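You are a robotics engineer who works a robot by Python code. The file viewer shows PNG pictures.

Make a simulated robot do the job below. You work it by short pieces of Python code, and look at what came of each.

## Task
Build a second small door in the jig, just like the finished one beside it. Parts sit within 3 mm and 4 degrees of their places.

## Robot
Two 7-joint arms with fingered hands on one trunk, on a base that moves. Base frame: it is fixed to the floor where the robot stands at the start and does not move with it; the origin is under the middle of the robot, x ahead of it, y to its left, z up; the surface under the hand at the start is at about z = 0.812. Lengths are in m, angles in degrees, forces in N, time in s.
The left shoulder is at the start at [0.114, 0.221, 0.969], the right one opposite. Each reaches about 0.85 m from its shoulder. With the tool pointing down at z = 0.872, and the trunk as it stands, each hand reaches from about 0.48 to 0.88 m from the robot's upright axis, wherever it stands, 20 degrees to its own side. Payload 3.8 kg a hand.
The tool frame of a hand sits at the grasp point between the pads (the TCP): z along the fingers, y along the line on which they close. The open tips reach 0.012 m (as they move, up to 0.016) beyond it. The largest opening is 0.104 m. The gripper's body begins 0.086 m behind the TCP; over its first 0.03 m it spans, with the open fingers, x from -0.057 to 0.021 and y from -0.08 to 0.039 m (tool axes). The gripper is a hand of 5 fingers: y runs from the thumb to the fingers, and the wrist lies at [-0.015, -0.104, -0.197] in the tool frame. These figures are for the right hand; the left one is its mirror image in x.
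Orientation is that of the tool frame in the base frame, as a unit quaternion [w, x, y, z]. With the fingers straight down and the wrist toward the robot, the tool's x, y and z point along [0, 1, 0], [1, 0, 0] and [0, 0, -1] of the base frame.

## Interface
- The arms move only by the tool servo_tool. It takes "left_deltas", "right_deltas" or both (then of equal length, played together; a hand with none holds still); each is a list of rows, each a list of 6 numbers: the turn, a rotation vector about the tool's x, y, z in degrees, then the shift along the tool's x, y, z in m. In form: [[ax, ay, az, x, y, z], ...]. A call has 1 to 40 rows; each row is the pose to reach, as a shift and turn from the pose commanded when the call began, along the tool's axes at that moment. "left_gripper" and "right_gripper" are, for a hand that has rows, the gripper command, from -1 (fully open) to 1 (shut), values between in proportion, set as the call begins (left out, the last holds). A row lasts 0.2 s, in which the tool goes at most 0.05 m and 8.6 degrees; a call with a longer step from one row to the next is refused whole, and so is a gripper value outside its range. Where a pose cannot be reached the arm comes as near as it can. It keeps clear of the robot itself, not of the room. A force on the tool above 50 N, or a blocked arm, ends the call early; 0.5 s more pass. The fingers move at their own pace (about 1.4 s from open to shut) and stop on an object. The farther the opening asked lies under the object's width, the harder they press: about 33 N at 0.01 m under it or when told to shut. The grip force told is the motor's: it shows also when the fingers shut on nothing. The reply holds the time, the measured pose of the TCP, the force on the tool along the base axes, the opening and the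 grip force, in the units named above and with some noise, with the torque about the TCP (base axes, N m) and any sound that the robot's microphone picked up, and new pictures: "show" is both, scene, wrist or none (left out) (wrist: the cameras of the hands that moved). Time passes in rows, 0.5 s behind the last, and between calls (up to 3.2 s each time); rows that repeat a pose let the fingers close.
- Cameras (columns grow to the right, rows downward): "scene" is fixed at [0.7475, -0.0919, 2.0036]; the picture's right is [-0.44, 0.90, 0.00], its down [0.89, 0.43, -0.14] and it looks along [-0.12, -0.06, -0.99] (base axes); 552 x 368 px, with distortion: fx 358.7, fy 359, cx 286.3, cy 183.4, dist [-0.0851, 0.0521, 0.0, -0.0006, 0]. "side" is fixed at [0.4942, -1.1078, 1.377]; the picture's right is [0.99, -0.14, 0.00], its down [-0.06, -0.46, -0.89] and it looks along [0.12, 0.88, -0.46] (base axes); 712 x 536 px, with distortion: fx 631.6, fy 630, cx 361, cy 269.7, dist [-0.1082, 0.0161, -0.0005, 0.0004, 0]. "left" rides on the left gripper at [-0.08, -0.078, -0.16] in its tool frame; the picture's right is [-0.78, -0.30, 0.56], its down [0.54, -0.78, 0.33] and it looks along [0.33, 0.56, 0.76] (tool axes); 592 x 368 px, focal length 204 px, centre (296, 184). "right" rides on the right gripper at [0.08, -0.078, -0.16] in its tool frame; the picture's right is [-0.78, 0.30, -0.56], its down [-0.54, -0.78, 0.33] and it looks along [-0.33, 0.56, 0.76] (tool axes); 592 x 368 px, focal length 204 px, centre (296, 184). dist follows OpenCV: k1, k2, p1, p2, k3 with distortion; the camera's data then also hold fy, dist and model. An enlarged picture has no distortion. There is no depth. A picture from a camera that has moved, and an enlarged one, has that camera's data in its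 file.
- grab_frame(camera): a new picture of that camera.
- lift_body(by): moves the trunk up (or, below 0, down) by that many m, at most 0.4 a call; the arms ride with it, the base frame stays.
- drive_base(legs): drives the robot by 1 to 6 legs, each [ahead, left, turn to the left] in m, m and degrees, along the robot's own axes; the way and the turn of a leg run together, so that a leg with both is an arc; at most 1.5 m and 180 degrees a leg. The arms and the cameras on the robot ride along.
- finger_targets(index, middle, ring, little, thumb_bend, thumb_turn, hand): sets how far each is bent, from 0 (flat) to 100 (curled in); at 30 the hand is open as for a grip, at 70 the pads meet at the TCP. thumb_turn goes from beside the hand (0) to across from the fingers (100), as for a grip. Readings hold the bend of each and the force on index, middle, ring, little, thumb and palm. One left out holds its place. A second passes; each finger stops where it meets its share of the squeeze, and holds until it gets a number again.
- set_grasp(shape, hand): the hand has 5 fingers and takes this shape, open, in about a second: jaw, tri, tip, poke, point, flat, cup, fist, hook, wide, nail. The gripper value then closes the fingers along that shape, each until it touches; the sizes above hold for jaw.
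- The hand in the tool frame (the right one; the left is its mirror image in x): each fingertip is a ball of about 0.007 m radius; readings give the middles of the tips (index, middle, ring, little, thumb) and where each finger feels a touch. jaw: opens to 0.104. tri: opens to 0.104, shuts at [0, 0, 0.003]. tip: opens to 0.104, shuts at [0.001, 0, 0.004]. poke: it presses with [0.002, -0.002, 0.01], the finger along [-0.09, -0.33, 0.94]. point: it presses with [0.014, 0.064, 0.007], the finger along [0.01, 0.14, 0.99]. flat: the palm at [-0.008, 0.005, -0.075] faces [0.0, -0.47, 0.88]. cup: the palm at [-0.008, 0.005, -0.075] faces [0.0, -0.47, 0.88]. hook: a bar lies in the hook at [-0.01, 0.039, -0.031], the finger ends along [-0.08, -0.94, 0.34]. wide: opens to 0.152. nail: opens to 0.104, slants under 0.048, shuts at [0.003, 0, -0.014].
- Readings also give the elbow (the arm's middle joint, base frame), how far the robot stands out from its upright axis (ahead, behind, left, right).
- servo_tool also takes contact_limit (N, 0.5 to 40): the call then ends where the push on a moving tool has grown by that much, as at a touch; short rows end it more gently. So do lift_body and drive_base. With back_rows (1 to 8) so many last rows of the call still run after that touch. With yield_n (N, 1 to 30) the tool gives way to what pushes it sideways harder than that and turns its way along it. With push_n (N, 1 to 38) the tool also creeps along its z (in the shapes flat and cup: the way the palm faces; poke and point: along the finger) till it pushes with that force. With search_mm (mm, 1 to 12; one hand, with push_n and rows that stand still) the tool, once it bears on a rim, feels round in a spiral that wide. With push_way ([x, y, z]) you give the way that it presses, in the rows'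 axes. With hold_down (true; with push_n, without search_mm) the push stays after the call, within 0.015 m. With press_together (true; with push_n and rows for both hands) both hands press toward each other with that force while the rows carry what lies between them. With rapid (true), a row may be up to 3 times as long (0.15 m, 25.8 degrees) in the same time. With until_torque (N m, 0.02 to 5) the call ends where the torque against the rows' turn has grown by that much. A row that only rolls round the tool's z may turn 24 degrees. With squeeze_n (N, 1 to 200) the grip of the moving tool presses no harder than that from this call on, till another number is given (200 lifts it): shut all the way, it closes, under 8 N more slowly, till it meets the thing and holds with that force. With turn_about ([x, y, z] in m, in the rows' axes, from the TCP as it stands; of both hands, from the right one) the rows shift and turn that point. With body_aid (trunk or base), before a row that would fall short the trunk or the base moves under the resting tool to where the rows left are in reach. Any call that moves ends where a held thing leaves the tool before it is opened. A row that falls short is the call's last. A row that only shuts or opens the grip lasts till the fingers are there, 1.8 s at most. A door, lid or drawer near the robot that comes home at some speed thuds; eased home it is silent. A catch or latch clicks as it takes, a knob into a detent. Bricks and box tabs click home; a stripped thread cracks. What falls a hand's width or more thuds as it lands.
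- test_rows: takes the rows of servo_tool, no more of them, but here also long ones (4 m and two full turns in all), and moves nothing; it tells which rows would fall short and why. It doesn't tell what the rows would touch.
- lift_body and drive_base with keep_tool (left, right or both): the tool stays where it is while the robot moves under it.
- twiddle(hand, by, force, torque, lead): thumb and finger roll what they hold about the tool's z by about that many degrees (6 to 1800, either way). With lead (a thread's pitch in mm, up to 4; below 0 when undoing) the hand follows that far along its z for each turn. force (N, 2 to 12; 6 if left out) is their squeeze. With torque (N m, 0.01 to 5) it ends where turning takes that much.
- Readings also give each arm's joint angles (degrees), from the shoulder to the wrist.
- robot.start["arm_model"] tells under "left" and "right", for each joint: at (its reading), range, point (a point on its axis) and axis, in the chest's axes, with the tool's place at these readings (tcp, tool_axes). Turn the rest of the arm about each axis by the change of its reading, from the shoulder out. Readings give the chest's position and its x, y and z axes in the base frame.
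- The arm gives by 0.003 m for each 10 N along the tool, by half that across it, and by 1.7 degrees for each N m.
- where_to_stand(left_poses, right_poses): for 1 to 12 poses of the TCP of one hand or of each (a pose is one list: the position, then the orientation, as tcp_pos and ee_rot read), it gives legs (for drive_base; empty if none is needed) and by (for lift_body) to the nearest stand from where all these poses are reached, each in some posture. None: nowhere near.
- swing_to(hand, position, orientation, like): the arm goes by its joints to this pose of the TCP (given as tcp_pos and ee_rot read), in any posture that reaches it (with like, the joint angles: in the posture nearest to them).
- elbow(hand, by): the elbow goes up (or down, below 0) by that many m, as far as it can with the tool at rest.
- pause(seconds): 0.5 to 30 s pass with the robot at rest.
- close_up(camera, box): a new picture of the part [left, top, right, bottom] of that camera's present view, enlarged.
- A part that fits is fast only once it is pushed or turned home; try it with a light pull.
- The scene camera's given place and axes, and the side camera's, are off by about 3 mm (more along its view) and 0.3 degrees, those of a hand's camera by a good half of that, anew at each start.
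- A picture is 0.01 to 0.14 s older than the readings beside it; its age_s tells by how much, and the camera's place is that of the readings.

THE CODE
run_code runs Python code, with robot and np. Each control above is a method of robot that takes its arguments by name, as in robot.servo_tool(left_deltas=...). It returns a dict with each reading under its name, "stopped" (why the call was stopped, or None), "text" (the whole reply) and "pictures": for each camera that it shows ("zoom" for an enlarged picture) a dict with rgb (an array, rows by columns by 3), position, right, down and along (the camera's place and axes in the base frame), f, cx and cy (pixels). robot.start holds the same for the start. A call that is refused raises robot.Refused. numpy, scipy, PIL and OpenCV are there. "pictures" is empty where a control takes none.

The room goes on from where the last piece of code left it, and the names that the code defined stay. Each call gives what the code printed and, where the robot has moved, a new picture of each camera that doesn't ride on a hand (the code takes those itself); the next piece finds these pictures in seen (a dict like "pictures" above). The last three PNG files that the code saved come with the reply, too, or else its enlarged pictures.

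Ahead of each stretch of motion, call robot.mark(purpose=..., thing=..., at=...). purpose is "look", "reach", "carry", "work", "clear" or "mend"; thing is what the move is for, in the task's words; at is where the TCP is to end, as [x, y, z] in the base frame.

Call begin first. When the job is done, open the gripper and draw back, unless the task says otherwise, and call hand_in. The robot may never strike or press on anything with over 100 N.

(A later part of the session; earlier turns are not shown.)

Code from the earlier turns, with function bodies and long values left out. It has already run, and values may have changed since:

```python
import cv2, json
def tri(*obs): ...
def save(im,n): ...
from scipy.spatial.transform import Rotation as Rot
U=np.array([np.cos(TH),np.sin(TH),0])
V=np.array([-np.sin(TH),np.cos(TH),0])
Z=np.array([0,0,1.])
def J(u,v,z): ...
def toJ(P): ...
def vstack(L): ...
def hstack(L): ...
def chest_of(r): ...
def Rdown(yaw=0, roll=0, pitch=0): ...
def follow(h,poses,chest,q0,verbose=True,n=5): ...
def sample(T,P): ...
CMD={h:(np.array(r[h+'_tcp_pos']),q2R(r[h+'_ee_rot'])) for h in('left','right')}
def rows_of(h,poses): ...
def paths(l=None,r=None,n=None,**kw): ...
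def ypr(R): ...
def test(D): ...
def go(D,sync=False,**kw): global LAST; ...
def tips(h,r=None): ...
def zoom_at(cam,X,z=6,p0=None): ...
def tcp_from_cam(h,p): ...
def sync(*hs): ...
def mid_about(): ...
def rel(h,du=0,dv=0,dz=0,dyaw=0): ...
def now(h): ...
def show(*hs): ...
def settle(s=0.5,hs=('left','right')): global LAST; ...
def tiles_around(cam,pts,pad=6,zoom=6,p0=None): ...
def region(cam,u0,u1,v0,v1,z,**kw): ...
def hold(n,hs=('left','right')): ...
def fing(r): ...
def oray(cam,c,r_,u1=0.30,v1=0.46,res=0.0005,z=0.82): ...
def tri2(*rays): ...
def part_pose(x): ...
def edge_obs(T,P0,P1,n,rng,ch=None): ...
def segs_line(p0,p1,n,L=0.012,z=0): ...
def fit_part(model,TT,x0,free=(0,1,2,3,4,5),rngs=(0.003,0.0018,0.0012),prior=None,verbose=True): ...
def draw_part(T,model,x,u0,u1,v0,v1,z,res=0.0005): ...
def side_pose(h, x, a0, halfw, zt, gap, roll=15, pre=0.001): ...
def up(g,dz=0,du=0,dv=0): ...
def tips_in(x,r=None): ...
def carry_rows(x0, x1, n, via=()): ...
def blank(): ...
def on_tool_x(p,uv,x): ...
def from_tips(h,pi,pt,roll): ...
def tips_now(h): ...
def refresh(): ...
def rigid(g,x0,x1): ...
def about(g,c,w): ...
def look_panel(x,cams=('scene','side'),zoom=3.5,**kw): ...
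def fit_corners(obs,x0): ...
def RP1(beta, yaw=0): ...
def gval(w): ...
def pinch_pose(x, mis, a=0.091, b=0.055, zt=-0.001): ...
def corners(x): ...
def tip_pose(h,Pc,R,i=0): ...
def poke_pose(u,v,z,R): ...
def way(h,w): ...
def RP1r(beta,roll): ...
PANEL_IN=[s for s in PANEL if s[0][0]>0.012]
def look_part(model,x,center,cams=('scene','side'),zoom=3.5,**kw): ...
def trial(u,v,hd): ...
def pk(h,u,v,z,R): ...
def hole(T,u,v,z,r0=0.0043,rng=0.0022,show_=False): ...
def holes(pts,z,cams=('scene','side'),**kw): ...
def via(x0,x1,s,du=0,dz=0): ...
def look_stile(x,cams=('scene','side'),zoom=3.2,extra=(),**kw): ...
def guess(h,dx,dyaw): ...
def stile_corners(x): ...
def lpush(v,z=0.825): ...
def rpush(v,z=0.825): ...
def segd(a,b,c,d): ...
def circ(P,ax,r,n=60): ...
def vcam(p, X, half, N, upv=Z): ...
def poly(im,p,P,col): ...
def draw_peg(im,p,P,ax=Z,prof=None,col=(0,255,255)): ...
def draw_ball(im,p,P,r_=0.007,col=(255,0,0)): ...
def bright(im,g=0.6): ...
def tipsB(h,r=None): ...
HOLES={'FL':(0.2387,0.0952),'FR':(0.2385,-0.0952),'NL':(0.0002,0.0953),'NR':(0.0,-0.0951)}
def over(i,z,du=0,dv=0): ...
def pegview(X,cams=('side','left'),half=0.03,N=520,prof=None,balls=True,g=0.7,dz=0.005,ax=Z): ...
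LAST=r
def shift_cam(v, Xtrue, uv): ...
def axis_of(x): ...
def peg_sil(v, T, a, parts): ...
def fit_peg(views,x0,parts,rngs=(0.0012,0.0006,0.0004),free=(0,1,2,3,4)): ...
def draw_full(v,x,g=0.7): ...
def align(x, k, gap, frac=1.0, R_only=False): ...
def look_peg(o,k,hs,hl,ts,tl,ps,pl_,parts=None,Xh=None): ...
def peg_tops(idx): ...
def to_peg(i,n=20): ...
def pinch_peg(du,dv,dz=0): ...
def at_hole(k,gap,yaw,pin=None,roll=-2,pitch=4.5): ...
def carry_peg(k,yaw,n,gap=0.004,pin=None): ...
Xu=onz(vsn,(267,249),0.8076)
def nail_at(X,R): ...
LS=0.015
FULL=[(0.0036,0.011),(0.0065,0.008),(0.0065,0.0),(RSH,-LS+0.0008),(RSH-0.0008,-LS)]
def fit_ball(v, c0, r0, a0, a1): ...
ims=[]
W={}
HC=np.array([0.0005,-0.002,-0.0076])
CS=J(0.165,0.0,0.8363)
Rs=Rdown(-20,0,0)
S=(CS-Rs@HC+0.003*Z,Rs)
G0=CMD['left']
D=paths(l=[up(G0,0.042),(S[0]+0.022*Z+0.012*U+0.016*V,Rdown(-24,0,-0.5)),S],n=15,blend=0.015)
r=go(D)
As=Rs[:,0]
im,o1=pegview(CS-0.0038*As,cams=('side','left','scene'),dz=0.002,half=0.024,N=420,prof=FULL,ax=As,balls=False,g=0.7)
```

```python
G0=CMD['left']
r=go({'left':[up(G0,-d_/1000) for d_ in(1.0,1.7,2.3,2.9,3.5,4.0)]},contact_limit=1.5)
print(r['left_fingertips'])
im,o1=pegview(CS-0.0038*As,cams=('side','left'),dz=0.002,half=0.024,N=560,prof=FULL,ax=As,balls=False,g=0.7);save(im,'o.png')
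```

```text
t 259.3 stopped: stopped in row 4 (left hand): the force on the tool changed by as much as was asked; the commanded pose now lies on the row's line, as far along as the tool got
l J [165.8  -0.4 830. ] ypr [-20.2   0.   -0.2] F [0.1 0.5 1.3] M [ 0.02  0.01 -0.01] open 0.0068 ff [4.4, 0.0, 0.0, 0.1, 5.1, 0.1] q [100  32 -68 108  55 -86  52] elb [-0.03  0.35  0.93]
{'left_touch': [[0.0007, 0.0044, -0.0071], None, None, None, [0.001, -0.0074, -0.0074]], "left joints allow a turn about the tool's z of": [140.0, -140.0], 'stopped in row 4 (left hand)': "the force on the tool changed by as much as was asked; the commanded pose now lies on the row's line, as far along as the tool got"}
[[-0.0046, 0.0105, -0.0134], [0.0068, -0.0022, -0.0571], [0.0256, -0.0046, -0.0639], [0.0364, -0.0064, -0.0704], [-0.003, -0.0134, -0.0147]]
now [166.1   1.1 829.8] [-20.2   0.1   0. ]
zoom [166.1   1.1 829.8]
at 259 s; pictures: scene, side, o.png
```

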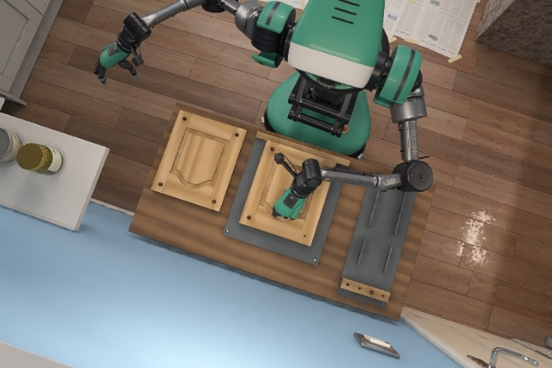

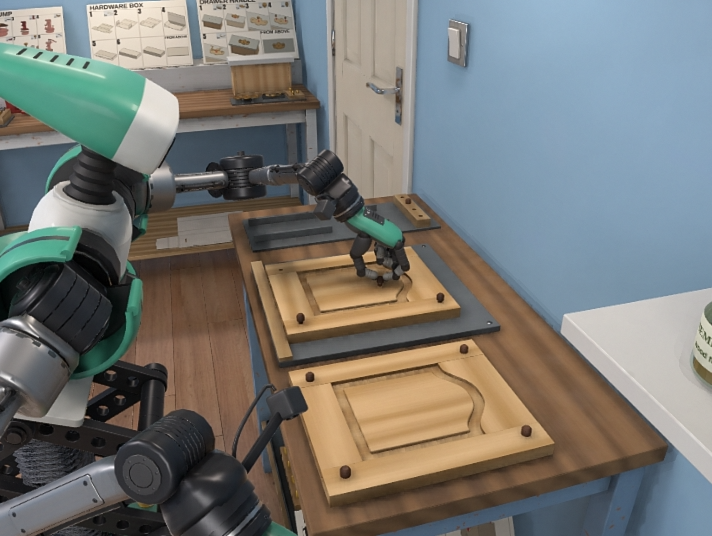

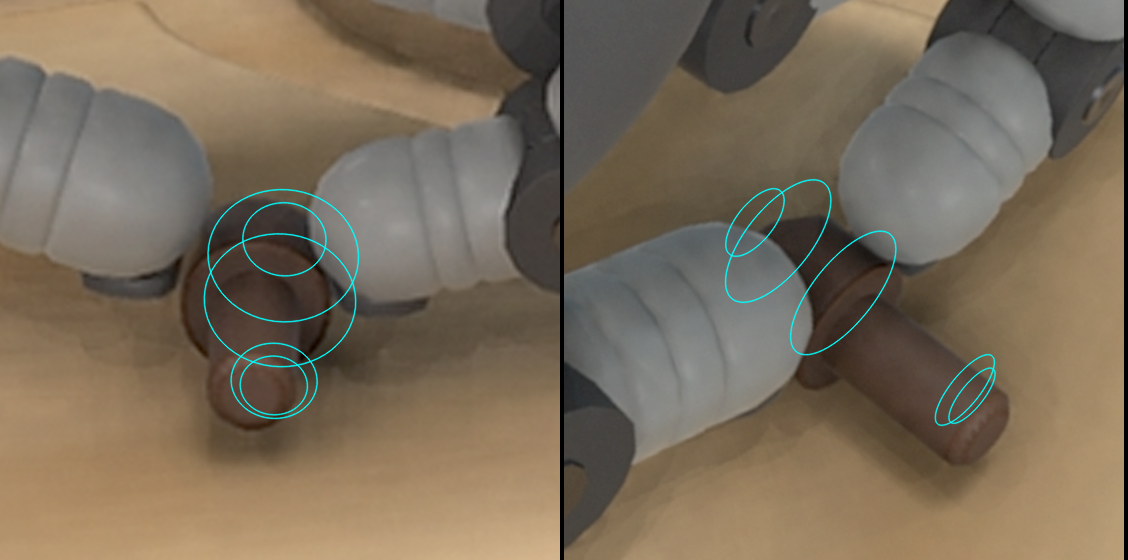

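```python
P,R=CMD['left'];HC=np.array([0.0006,-0.0016,-0.0073]);C2=P+R@HC
NC=np.array([-0.0032,-0.0012,-0.0064])
def lean_pose(t,phi=-40):
    Rl=R@Rot.from_rotvec([0,np.radians(phi*t),0]).as_matrix();return C2+0.0008*np.sin(np.pi*t)*Z-Rl@(HC+(NC-HC)*t),Rl
ts=[0,0.06,0.2,0.38,0.56,0.74,0.9,1.0]
D={'left':[lean_pose(t) for t in ts]};test(D)
r=go(D,left_gripper=gval(0.0185),contact_limit=3)
print(r['left_fingertips']);print(tips('left'))
im,o1=pegview(CS-0.0038*As,cams=('side','left','scene'),dz=0.002,half=0.026,N=560,prof=0,ax=As,balls=False,g=0.6)
p=zoom_at('side',CS+0.03*Z,4)
save(vstack([im[:,:1124],hstack([im[:,1128:],p['rgb'][:,70:640]])]),'o.png')
```

```text
every row is in reach
left fingertips at the last pose, as now bent (base frame): [[0.678, -0.135, 0.842], [0.674, -0.096, 0.868], [0.675, -0.078, 0.863], [0.676, -0.065, 0.86], [0.656, -0.128, 0.843]]
t 262.4 stopped: stopped in row 8 (left hand): the force on the tool changed by as much as was asked; the commanded pose now lies on the row's line, as far along as the tool got
l J [165.7  -1.1 832.6] ypr [-20.3 -39.4  -0.4] F [-0.5 -0.4  2.7] M [ 0.11 -0.05 -0.03] open 0.019 ff [0.0, 0.0, 0.0, 2.5, 0.1, 0.0] q [ 80  43 -51 108  76 -59  49] elb [-0.08  0.4   0.87]
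{'left_touch': [None, None, None, [0.0445, 0.0095, -0.0424], None], "left joints allow a turn about the tool's z of": [130.0, -160.0], 'stopped in row 8 (left hand)': "the force on the tool changed by as much as was asked; the commanded pose now lies on the row's line, as far along as the tool got"}
[[-0.003, 0.0173, -0.014], [0.0071, -0.0024, -0.0468], [0.0252, -0.0063, -0.0545], [0.0353, -0.0082, -0.062], [-0.0022, -0.017, -0.0149]]
[[184.1612  -0.8191 845.408 ]
 [175.3723  32.8679 864.2197]
 [178.2007  51.9221 858.6475]
 [180.7236  64.3762 858.0135]
 [152.3442  12.0502 845.4158]]
now [167.   -1.3 830. ] [-20.4 -39.3  -0.4]
zoom [167.   -1.3 830. ]
at 262 s; pictures: scene, side, o.png
```

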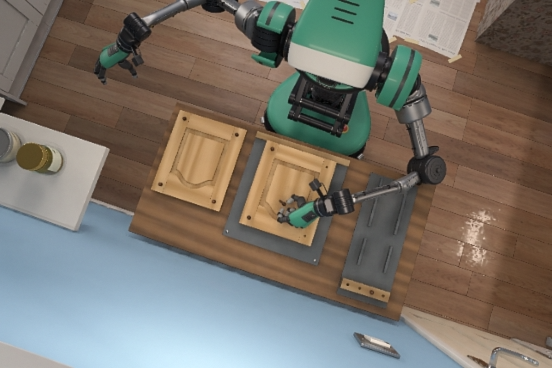

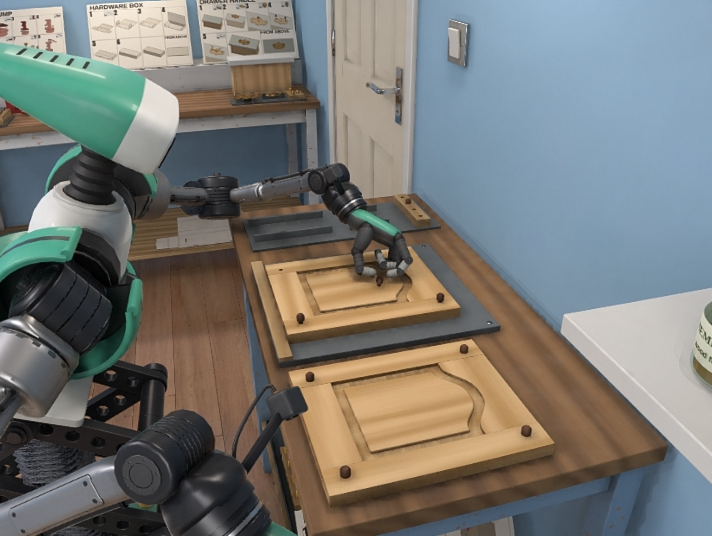

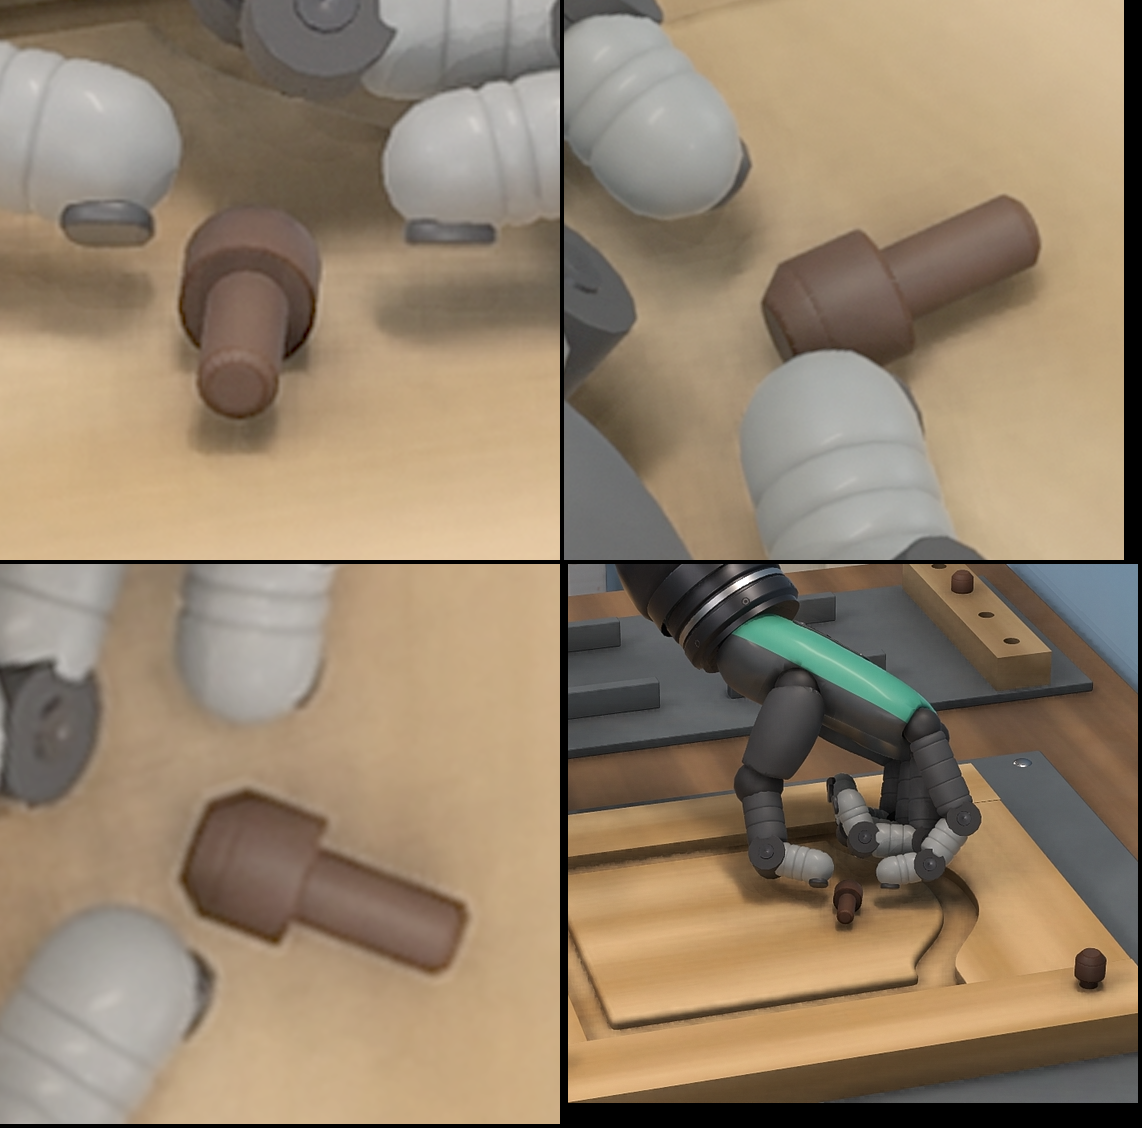

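```python
vs,vc=o1['side'],o1['scene']
Pt,e1=tri((vs,(237,388)),(vc,(452,373)));Pu,e2=tri((vs,(248,305)),(vc,(304,316)))
A2=(Pu-Pt);A2[2]=0;A2/=np.linalg.norm(A2);B2=np.cross(A2,Z)
print(toJ(Pt)*1000,e1[0],toJ(Pu)*1000,e2[0],'az',np.degrees(np.arctan2(A2@V,A2@U)))
bs_t=fit_ball(vs,(100,140),80,-100,60);bs_i=fit_ball(vs,(453,158),69,130,280)
bc_t=fit_ball(vc,(118,418),78,-170,-30);bc_i=fit_ball(vc,(248,90),68,40,200)
print(bs_t,bs_i,bc_t,bc_i)
def rel_balls(pairs,Pu,A2):
    out=[]
    for n_,o_ in pairs:
        B,e=tri(*o_);d=B-Pu;out.append(B);print(n_,'s,lat,h',np.round([d@A2*1e3,d@np.cross(A2,Z)*1e3,d[2]*1e3,e[0]*1e3],1),np.round(toJ(B)*1e3,1))
    return out
Bt,Bi=rel_balls([('thumb',((vs,bs_t[:2]),(vc,bc_t[:2]))),('index',((vs,bs_i[:2]),(vc,bc_i[:2])))],Pu,A2)
ims=[]
for v,bb in((vs,(bs_t,bs_i)),(vc,(bc_t,bc_i))):
    im=bright(v['rgb'],0.7)
    for b in bb:cv2.circle(im,(int(b[0]),int(b[1])),int(b[2]),(255,0,0),1,cv2.LINE_AA)
    draw_peg(im,v,Pu,A2,FULL);ims.append(im)
save(hstack(ims),'o.png');print(toJ(CMD['left'][0])*1000)
```

```text
[154.6229 -19.6103 836.8242] 0.00021379049909584047 [160.0701  -5.8251 837.3789] 0.00016253997713464445 az 68.43854973590838
[ 96.3 148.5  83.2] [457.9 166.6  73.9] [113.  423.1  81.2] [246.7  82.8  72.5]
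thumb s,lat,h [ 13.3 -15.1   8.9   0.1] [150.9  12.1 846.2]
index s,lat,h [13.3 18.7  8.1  0.1] [182.3  -0.3 845.4]
[165.7174  -1.0937 832.6   ]
at 262 s; pictures: o.png
```

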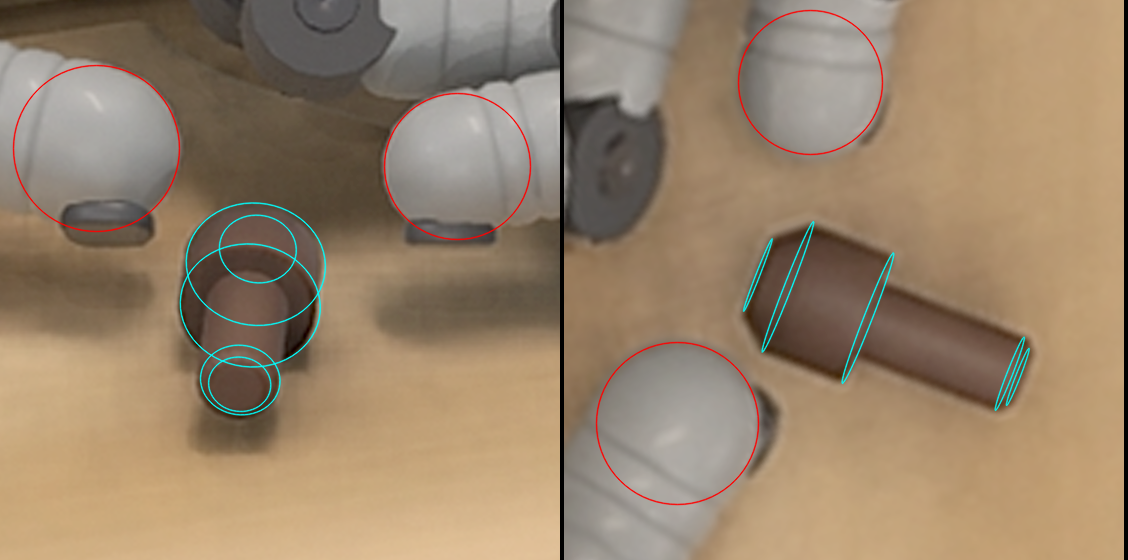

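```python
P,R=CMD['left'];NC2=np.array([-0.0026,-0.001,-0.0076]);N0=P+R@NC2
Rl=Rdown(-21.2,-35,0)
G=(N0-0.0050*A2-0.0038*Z-Rl@NC2,Rl)
mid=(N0-0.003*A2-0.001*Z-Rdown(-20.8,-36.3,0)@NC2,Rdown(-20.8,-36.3,0))
r=go({'left':[mid,up(G,0.001),G]},contact_limit=3)
print(r['left_fingertips']);print(tips('left'))
im,o1=pegview(CS-0.0038*As,cams=('side','scene'),dz=0.002,half=0.026,N=560,prof=0,ax=As,balls=False,g=0.7)
save(im,'o.png')
```

```text
t 263.3 stopped: None
l J [163.7  -5.9 827.5] ypr [-21.1 -35.2   0.2] F [ 0.5 -0.6 -0.3] M [-0.02 -0.04  0.  ] open 0.019 ff [0.1, 0.0, 0.1, 0.4, 0.0, 0.1] q [ 82  42 -53 107  73 -62  49] elb [-0.07  0.4   0.87]
{'left_touch': [None, None, None, [0.0501, 0.0167, -0.0395], None], "left joints allow a turn about the tool's z of": [130.0, -160.0]}
[[-0.003, 0.0173, -0.014], [0.0071, -0.0024, -0.0468], [0.0252, -0.0063, -0.0545], [0.037, -0.0085, -0.0626], [-0.0022, -0.017, -0.0149]]
[[181.937   -6.8734 840.6241]
 [173.4156  25.5589 861.6353]
 [176.706   44.9009 857.4916]
 [179.8174  59.0421 857.3051]
 [150.3713   6.5959 840.9804]]
now [163.9  -6.7 826.7] [-21.  -35.2   0.3]
at 263 s; pictures: scene, side, o.png
```

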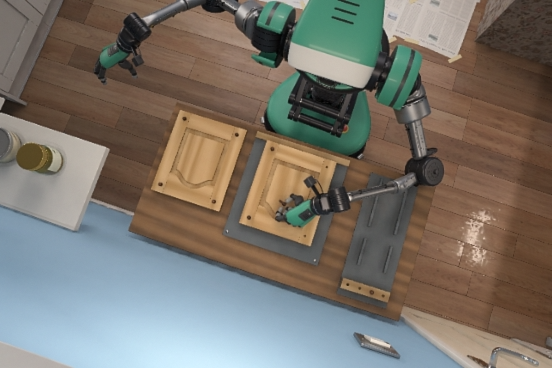

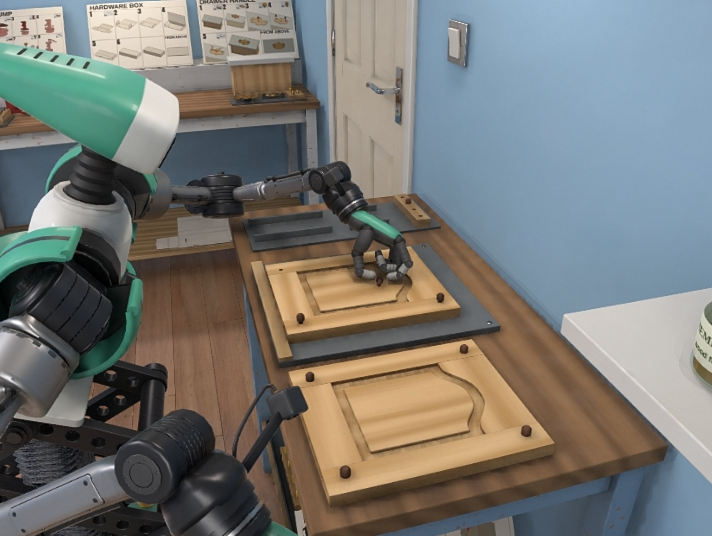

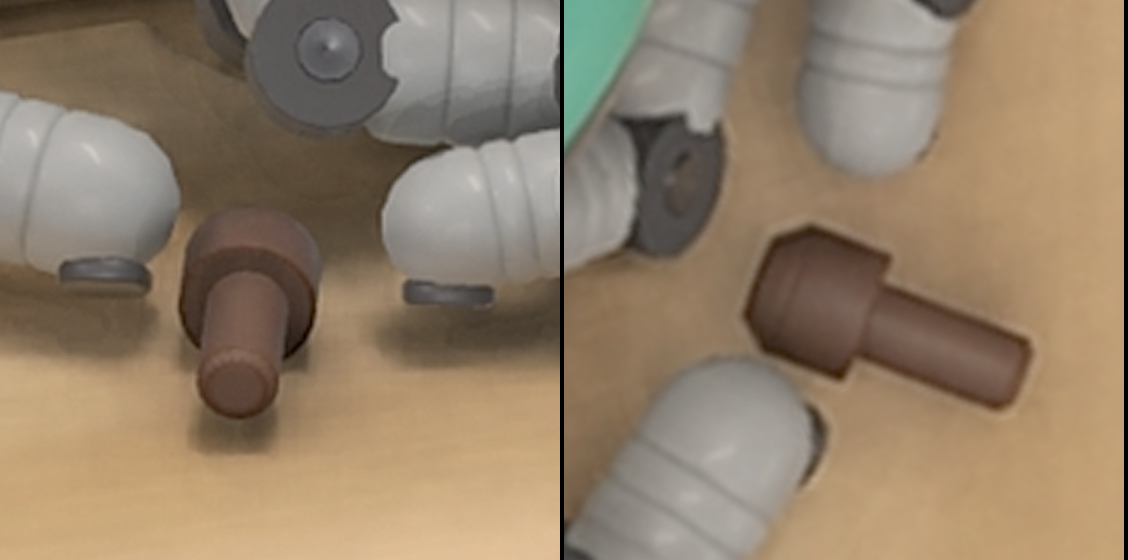

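```python
G=(CMD['left'][0]-0.001*A2+0.0004*Z,CMD['left'][1])
r=go({'left':[G]*4},left_gripper=1.0,squeeze_n=5)
print(r['left_fingertips'],r['left_finger_force'])
im1,o1=pegview(CS-0.0038*As,cams=('side','scene'),dz=0.002,half=0.026,N=500,prof=0,ax=As,balls=False,g=0.7)
t=r.get('left_touch')
if t and t[0] is not None and t[4] is not None and 0.011<t[0][1]-t[4][1]<0.015:
    r=go(paths(l=[up(G,0.009)],n=3))
    print(r['left_fingertips'],r['left_finger_force'])
    im2,o2=pegview(CS-0.0038*As+0.008*Z,cams=('side','scene'),dz=0.002,half=0.026,N=500,prof=0,ax=As,balls=False,g=0.7)
    save(vstack([im1,im2]),'o.png')
else: save(im1,'o.png')
```

```text
t 264.6 stopped: None
l J [163.4  -7.2 827.4] ypr [-21.1 -35.3   0.1] F [ 0.2 -0.4  0.3] M [ 0.01 -0.01 -0.03] open 0.0078 ff [3.3, 0.0, 0.0, 0.1, 3.0, 0.1] q [ 82  42 -53 107  73 -62  49] elb [-0.07  0.4   0.87]
{'left_mean force': [0.0, 0.07, 0.32], 'left_touch': [[-0.0011, 0.0048, -0.0096], None, None, None, [-0.0017, -0.0077, -0.0105]], 'right_mean force': [-0.02, -0.07, -0.14], "left joints allow a turn about the tool's z of": [130.0, -160.0]}
[[-0.0037, 0.0104, -0.0135], [0.0083, -0.003, -0.0521], [0.0253, -0.0076, -0.0596], [0.0357, -0.0079, -0.0662], [-0.0039, -0.0131, -0.0147]] 3.1
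now [163.   -7.2 826.5] [-21.  -35.2   0.3]
t 265.6 stopped: None
l J [161.1  -5.8 837.4] ypr [-21.1 -35.3   0.1] F [-0.4 -0.4  0.9] M [-0.01 -0.01 -0.01] open 0.0077 ff [2.4, 0.1, 0.0, 0.1, 2.3, 0.0] q [ 83  42 -53 107  74 -63  50] elb [-0.07  0.4   0.88]
{'left_touch': [[-0.0012, 0.0044, -0.0096], None, None, None, [-0.0015, -0.0086, -0.0104]], "left joints allow a turn about the tool's z of": [130.0, -150.0]}
[[-0.0044, 0.0107, -0.0128], [0.0095, -0.0029, -0.0546], [0.0246, -0.0062, -0.0625], [0.0358, -0.0075, -0.067], [-0.0039, -0.0131, -0.0147]] 2.7
now [161.5  -5.6 834.1] [-21.1 -35.3   0.2]
at 266 s; pictures: scene, side, o.png
```

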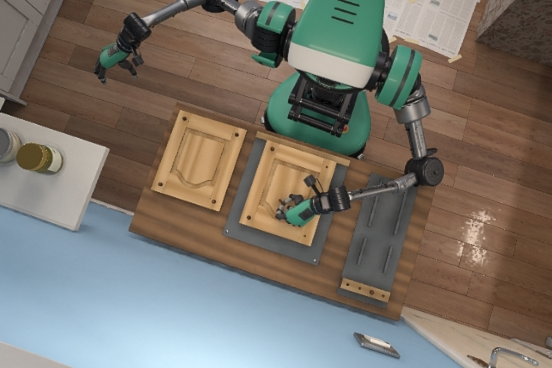

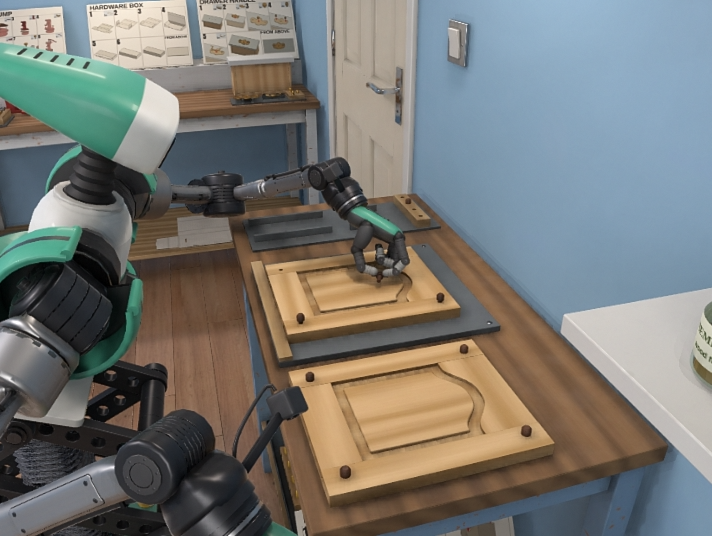

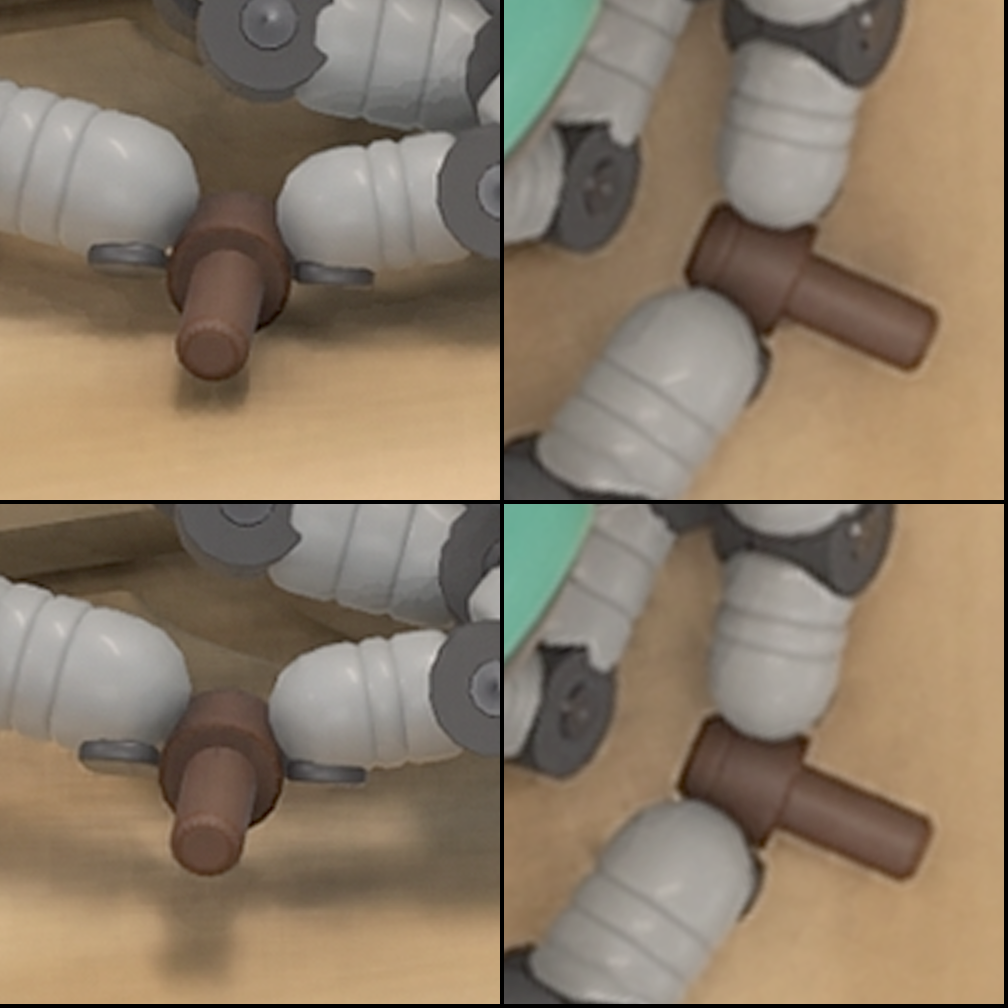

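```python
vs,vc=o2['side'],o2['scene']
Pt,e1=tri((vs,(207,346)),(vc,(414,348)));Pu,e2=tri((vs,(222,264)),(vc,(282,288)))
A3=(Pu-Pt)/np.linalg.norm(Pu-Pt);print(toJ(Pt)*1000,e1[0],toJ(Pu)*1000,e2[0],'az',np.degrees(np.arctan2(A3@V,A3@U)),'el',np.degrees(np.arcsin(A3[2])),np.linalg.norm(Pu-Pt))
P,R=CMD['left'];aT=R.T@A3;uT=R.T@(Pu-P);print('axis in tool',aT,'underside',uT)
def upright(yaw):
    y=np.array([0,1,0.]);y=y-aT*(y@aT);y/=np.linalg.norm(y)
    yw=np.cos(np.radians(yaw))*U+np.sin(np.radians(yaw))*V
    return np.column_stack([yw,np.cross(Z,yw),Z])@np.column_stack([y,np.cross(aT,y),aT]).T
ch=chest_of(LAST);ql=LAST['left_joint angles']
for yaw in(-30,-45,-60):
    Ru=upright(yaw);Ue=J(*HOLES['FL'],0.8318+0.005+LS)
    wp=[]
    for t,X_ in((0.08,Pu+0.014*Z+0.003*U+0.003*V),(0.85,Ue+0.014*Z-0.008*U-0.01*V),(1,Ue+0.006*Z),(1,Ue)):
        Rt=R@Rot.from_rotvec(t*Rot.from_matrix(R.T@Ru).as_rotvec()).as_matrix();wp.append((X_-Rt@uT,Rt))
    D=paths(l=wp,n=22,blend=0.02)
    print(yaw,np.round(ypr(Ru),1),'cam',np.round(toJ(wp[-1][0]+Ru@np.array([-0.08,-0.078,-0.16]))*1000))
    print(robot.test_rows(left_deltas=rows_of('left',D['left']+[up(wp[-1],-0.014)]))['text'].split('\n')[0])
    follow('left',[('FL',*wp[-1])],ch,ql,n=14)
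print([int(round(toJ(p+r_@(uT-LS*aT))[2]*1000)) for p,r_ in D['left']])
```

```text
[153.4193 -20.7781 845.6011] 0.00011096564977406694 [159.6767  -6.9118 846.9687] 5.4249880680414e-05 az 65.7120026792954 el 5.136959343070274 0.015274178027286244
axis in tool [ 0.7633  0.0537 -0.6438] underside [-0.0069 -0.0034 -0.0061]
-30 [-26.4  49.8  -4.8] cam [ 90.  -9. 891.]
every row is in reach
l FL err 0.0/0.0 [109  32 -85 105  28 -92  26] elbow [-0.03  0.35  0.96] sw 0.423
-45 [-41.4  49.8  -4.8] cam [ 68.  33. 891.]
every row is in reach
l FL err 0.0/0.0 [104  40 -80 112  28 -79  15] elbow [-0.05  0.38  0.95] sw 0.396
-60 [-56.4  49.8  -4.8] cam [ 58.  79. 891.]
every row is in reach
l FL err 0.0/0.0 [ 98  47 -73 115  34 -65   1] elbow [-0.07  0.42  0.93] sw 0.382
[847, 850, 854, 858, 857, 856, 856, 855, 854, 854, 853, 853, 852, 852, 851, 851, 851, 848, 845, 843, 839, 837]
at 266 s; pictures: scene, side
```

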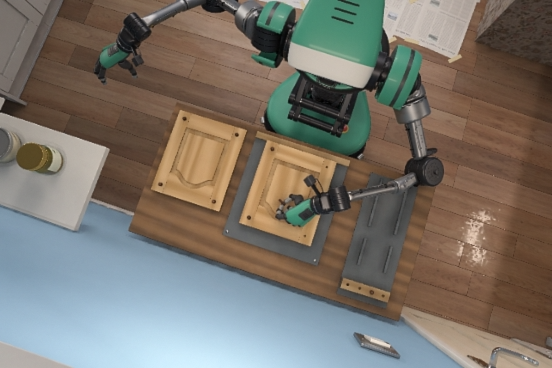

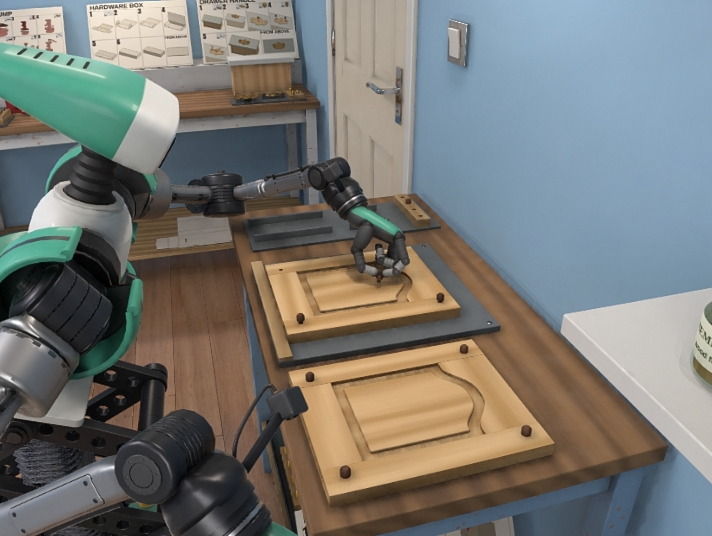

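```python
Ru=upright(-45);Ue=J(*HOLES['FL'],0.8318+0.0055+LS)
wp=[]
for t,X_ in((0.08,Pu+0.012*Z+0.003*U+0.003*V),(0.85,Ue+0.011*Z-0.008*U-0.01*V),(1,Ue+0.005*Z),(1,Ue)):
    Rt=R@Rot.from_rotvec(t*Rot.from_matrix(R.T@Ru).as_rotvec()).as_matrix();wp.append((X_-Rt@uT,Rt))
D=paths(l=wp,n=21,blend=0.02)
robot.mark(purpose='mend',thing='fallen first peg: turn it upright and set it in the far-left hole',at=[float(x) for x in wp[-1][0]-0.014*Z])
r=go(D)
print(r['left_fingertips'],r['left_finger_force'])
Xh=J(*HOLES['FL'],0.8318)
im,o1=pegview(Xh,cams=('side','left','scene'),dz=0.012,half=0.024,N=560,prof=[(0.0039,0)],balls=False)
save(vstack([im[:,:1124],im[:,1128:]]),'o.png')
```

```text
t 270.2 stopped: None
l J [248.   98.9 853.7] ypr [-41.   49.6  -5. ] F [-0.1 -0.1  0.3] M [-0.02 -0.01  0.01] open 0.0069 ff [3.5, 0.0, 0.0, 0.1, 3.5, 0.0] q [104  40 -80 112  28 -79  15] elb [-0.05  0.39  0.94]
{'left_touch': [[-0.0001, 0.0036, -0.0087], None, None, None, [-0.0012, -0.0085, -0.0096]], "left joints allow a turn about the tool's z of": [190.0, -140.0]}
[[-0.0023, 0.009, -0.0134], [0.008, -0.0029, -0.0528], [0.0257, -0.0061, -0.0606], [0.0358, -0.0075, -0.067], [-0.0024, -0.0135, -0.0142]] 3.7
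now [247.5  98.2 853.8] [-41.2  49.7  -4.7]
zoom [247.5  98.2 853.8]
at 270 s; pictures: scene, side, o.png
```

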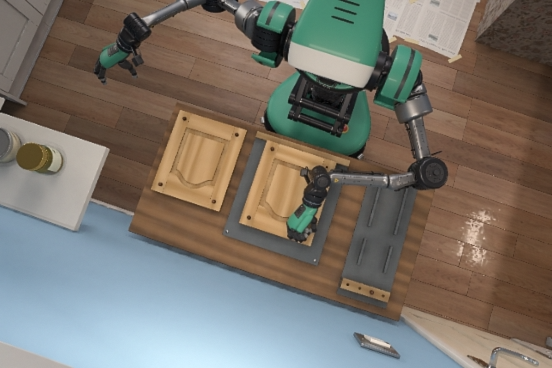

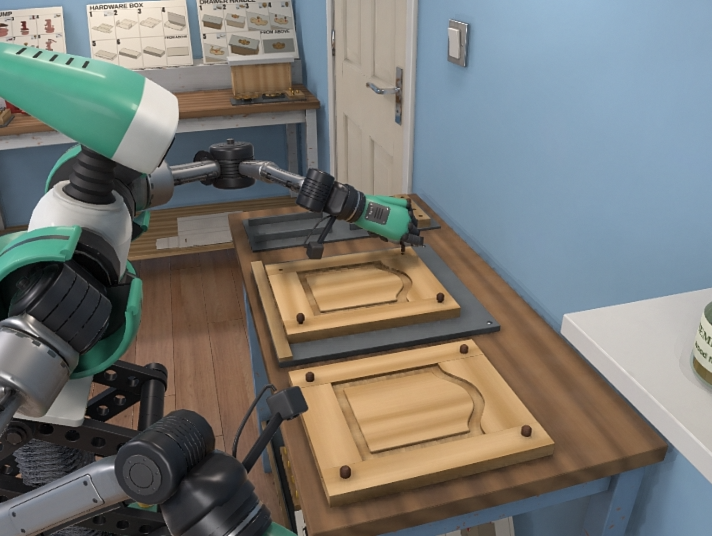

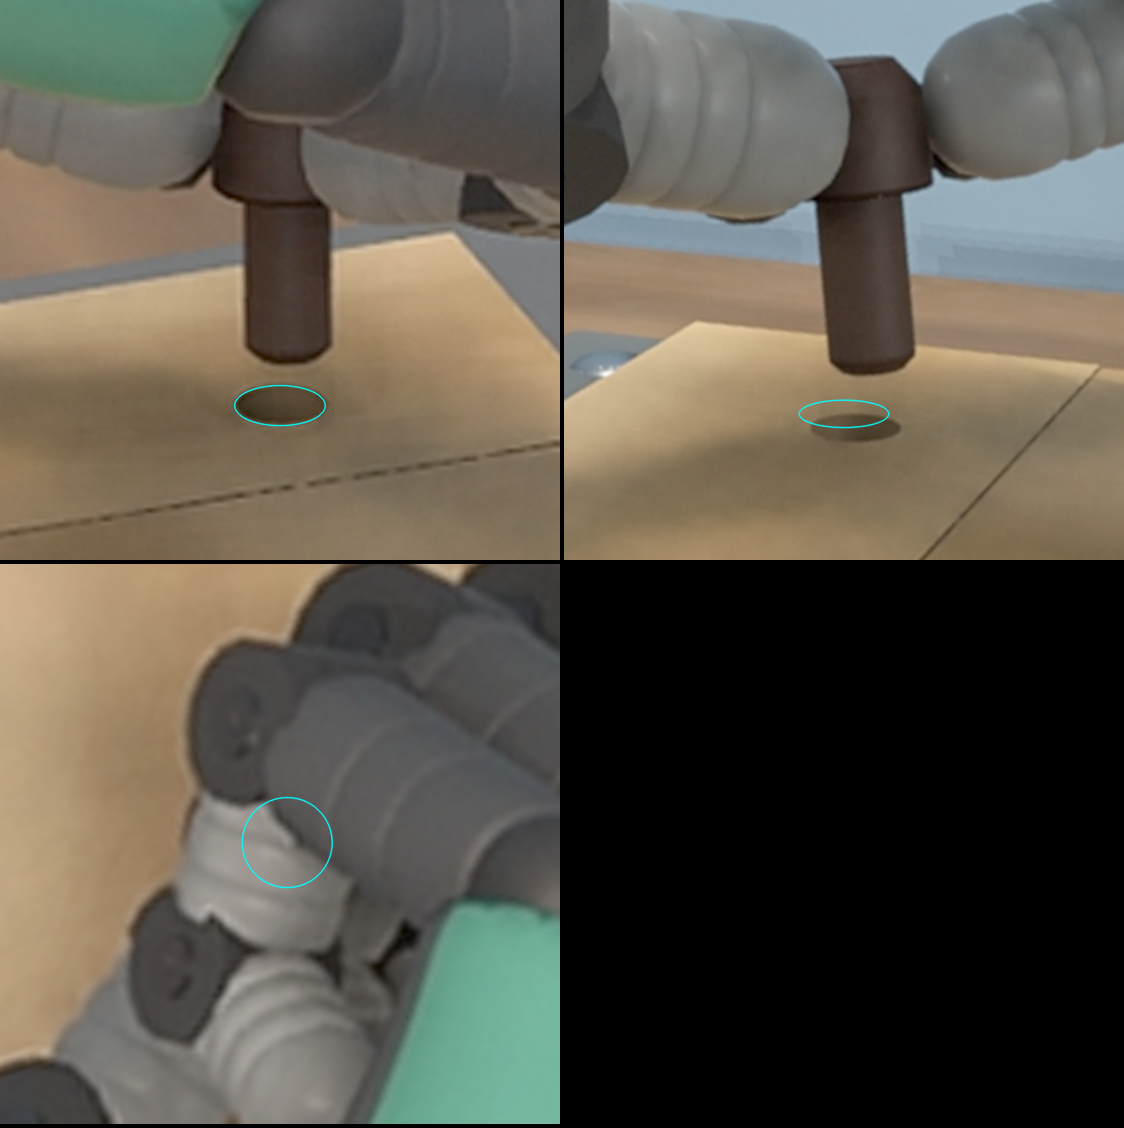

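```python
vs=shift_cam(o1['side'],Xh,(281,405));vl=shift_cam(o1['left'],Xh,(291,427))
Tt,e1=tri((vs,(288,348)),(vl,(308.5,366)));Tu,e2=tri((vs,(287,186)),(vl,(295.5,186)))
a_=toJ(Tu)-toJ(Tt);x0=[*(toJ(Tt)*1000),np.degrees(np.arctan(a_[0]/a_[2])),np.degrees(np.arctan(a_[1]/a_[2]))];print(np.round(x0,1),e1[0],e2[0],np.linalg.norm(a_))
parts={'side':dict(shank=(0.0012,0.012),tip=1,rim=(-85,-35)),'left':dict(shank=(0.0012,0.013),tip=1,rim=(45,85))}
x,e=fit_peg({'side':vs,'left':vl},x0,parts);print(np.round(x,2),e,HOLES['FL'])
ims=[]
for v in(vs,vl):
    im=draw_full(v,x);poly(im,v,circ(Xh,Z,0.0039),(255,255,0));ims.append(im)
save(hstack(ims),'o.png')
```

```text
[238.8  93.7 837.7   1.1   4.4] 0.00022221134367889653 0.00020166211665232638 0.015334559159732643
[238.49  93.27 837.5    4.19   8.97] 0.06918570814767144 (0.2387, 0.0952)
at 270 s; pictures: o.png
```

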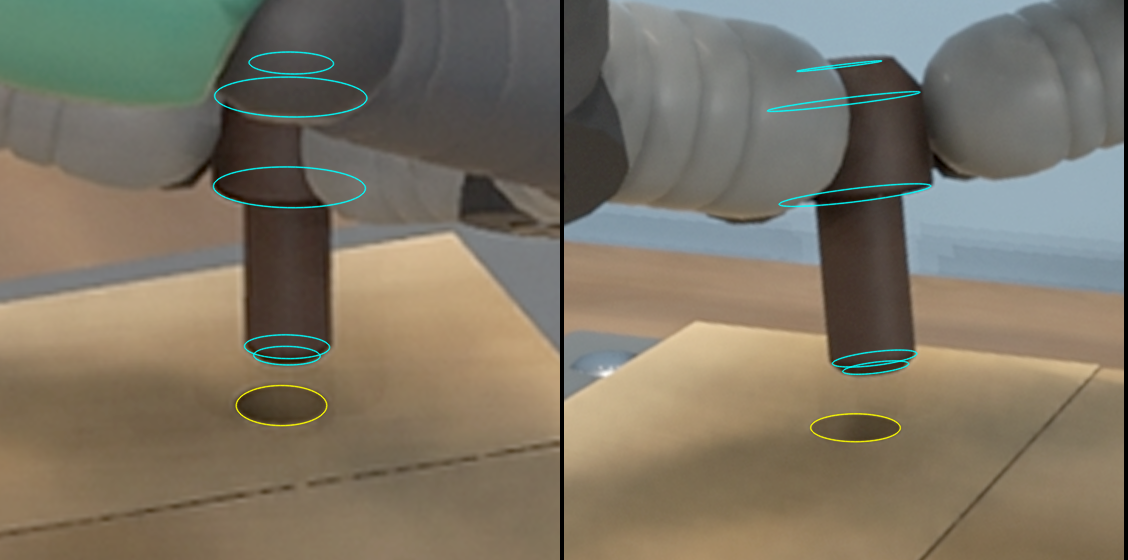

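```python
x=np.array([238.7,93.6,837.6,1.5,4.8])
G=align(x,'FL',0.0017,frac=0.9)
r=go(paths(l=[G],n=3))
print(r['left_fingertips'],r['left_finger_force'])
im,o1=pegview(Xh,cams=('side','left'),dz=0.010,half=0.022,N=560,prof=[(0.0039,0)],balls=False);save(im,'o.png')
```

```text
t 271.2 stopped: None
l J [247.1 100.7 848. ] ypr [-44.   53.7  -1.2] F [0.4 0.  0.6] M [ 0.02 -0.01  0.  ] open 0.007 ff [3.8, 0.0, 0.0, 0.0, 3.6, 0.0] q [104  39 -82 112  26 -81  14] elb [-0.04  0.38  0.95]
{'left_touch': [[0.0001, 0.004, -0.0091], None, None, None, [-0.001, -0.0076, -0.0095]], "left joints allow a turn about the tool's z of": [190.0, -140.0]}
[[-0.003, 0.01, -0.0125], [0.0077, -0.0032, -0.0547], [0.0257, -0.0061, -0.0606], [0.0358, -0.0075, -0.067], [-0.003, -0.0136, -0.0154]] 3.2
now [247.4  99.2 848.8] [-44.   53.7  -1.3]
zoom [247.4  99.2 848.8]
at 271 s; pictures: scene, side, o.png
```

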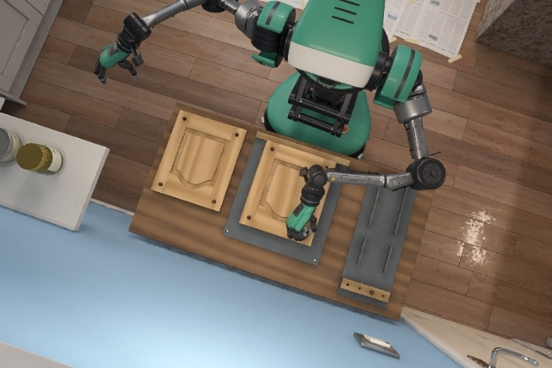

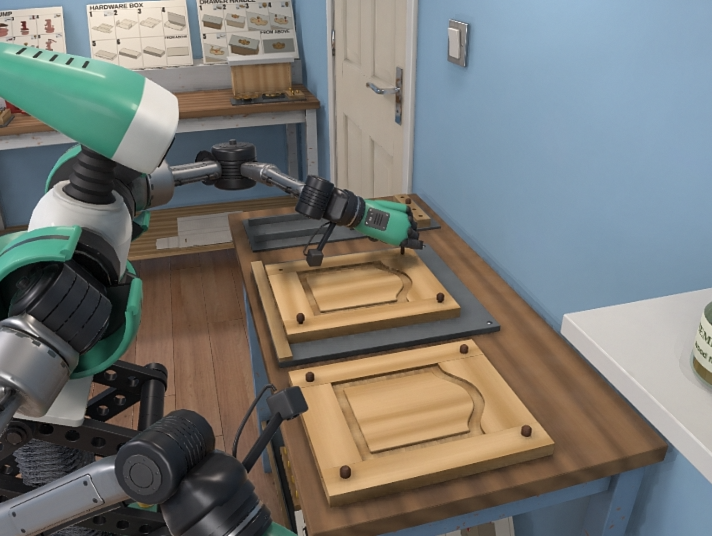

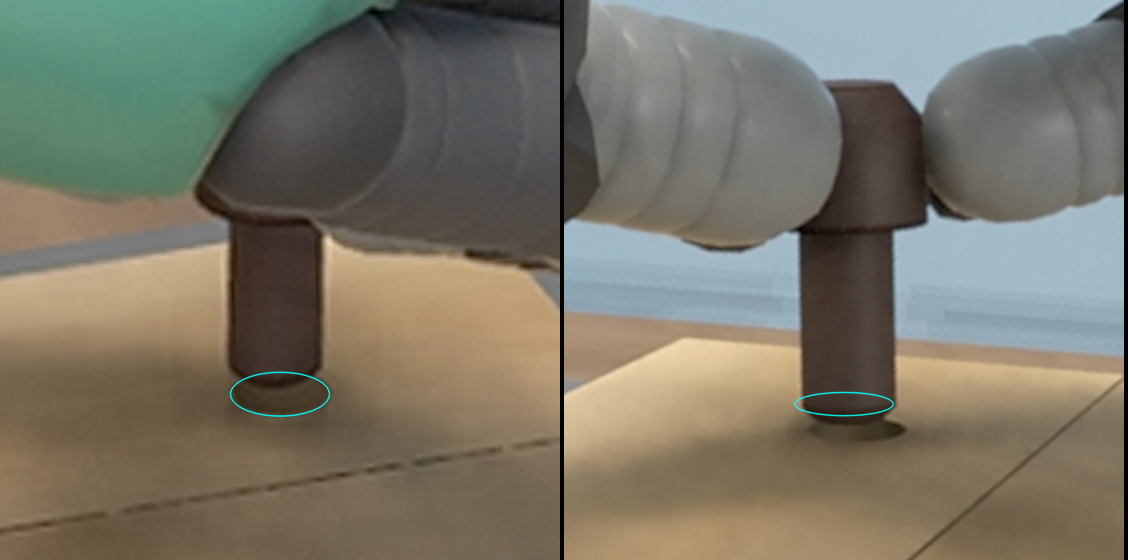

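```python
G0=up(CMD['left'],0,0.00035,-0.0004)
r=go({'left':[up(G0,-d_/1000) for d_ in(0.4,1.7,3.2,5.2,7.2,9,10.2,11.2)]},contact_limit=2.5)
print(r['left_fingertips'],r['left_finger_force'])
im,o1=pegview(Xh,cams=('side','left'),dz=0.010,half=0.022,N=560,prof=[(0.0039,0)],balls=False);save(im,'o.png')
```

```text
t 273.1 stopped: stopped in row 7 (left hand): the force on the tool changed by as much as was asked; the commanded pose now lies on the row's line, as far along as the tool got
l J [247.2  97.9 843.7] ypr [-44.1  53.6  -1.2] F [-1.   1.4  0.1] M [0.   0.01 0.  ] open 0.0072 ff [3.4, 0.1, 0.0, 0.1, 3.8, 0.0] q [104  38 -82 112  25 -81  14] elb [-0.05  0.38  0.95]
{'left_touch': [[0.0004, 0.0047, -0.0092], None, None, None, [-0.0014, -0.0085, -0.0101]], "left joints allow a turn about the tool's z of": [190.0, -140.0], 'stopped in row 7 (left hand)': "the force on the tool changed by as much as was asked; the commanded pose now lies on the row's line, as far along as the tool got"}
[[-0.003, 0.01, -0.0125], [0.0077, -0.0032, -0.0547], [0.0257, -0.0061, -0.0606], [0.0358, -0.0075, -0.067], [-0.0025, -0.0133, -0.0149]] 2.9
now [248.9  98.1 844.1] [-44.1  53.7  -1.1]
zoom [248.9  98.1 844.1]
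at 273 s; pictures: scene, side, o.png
```

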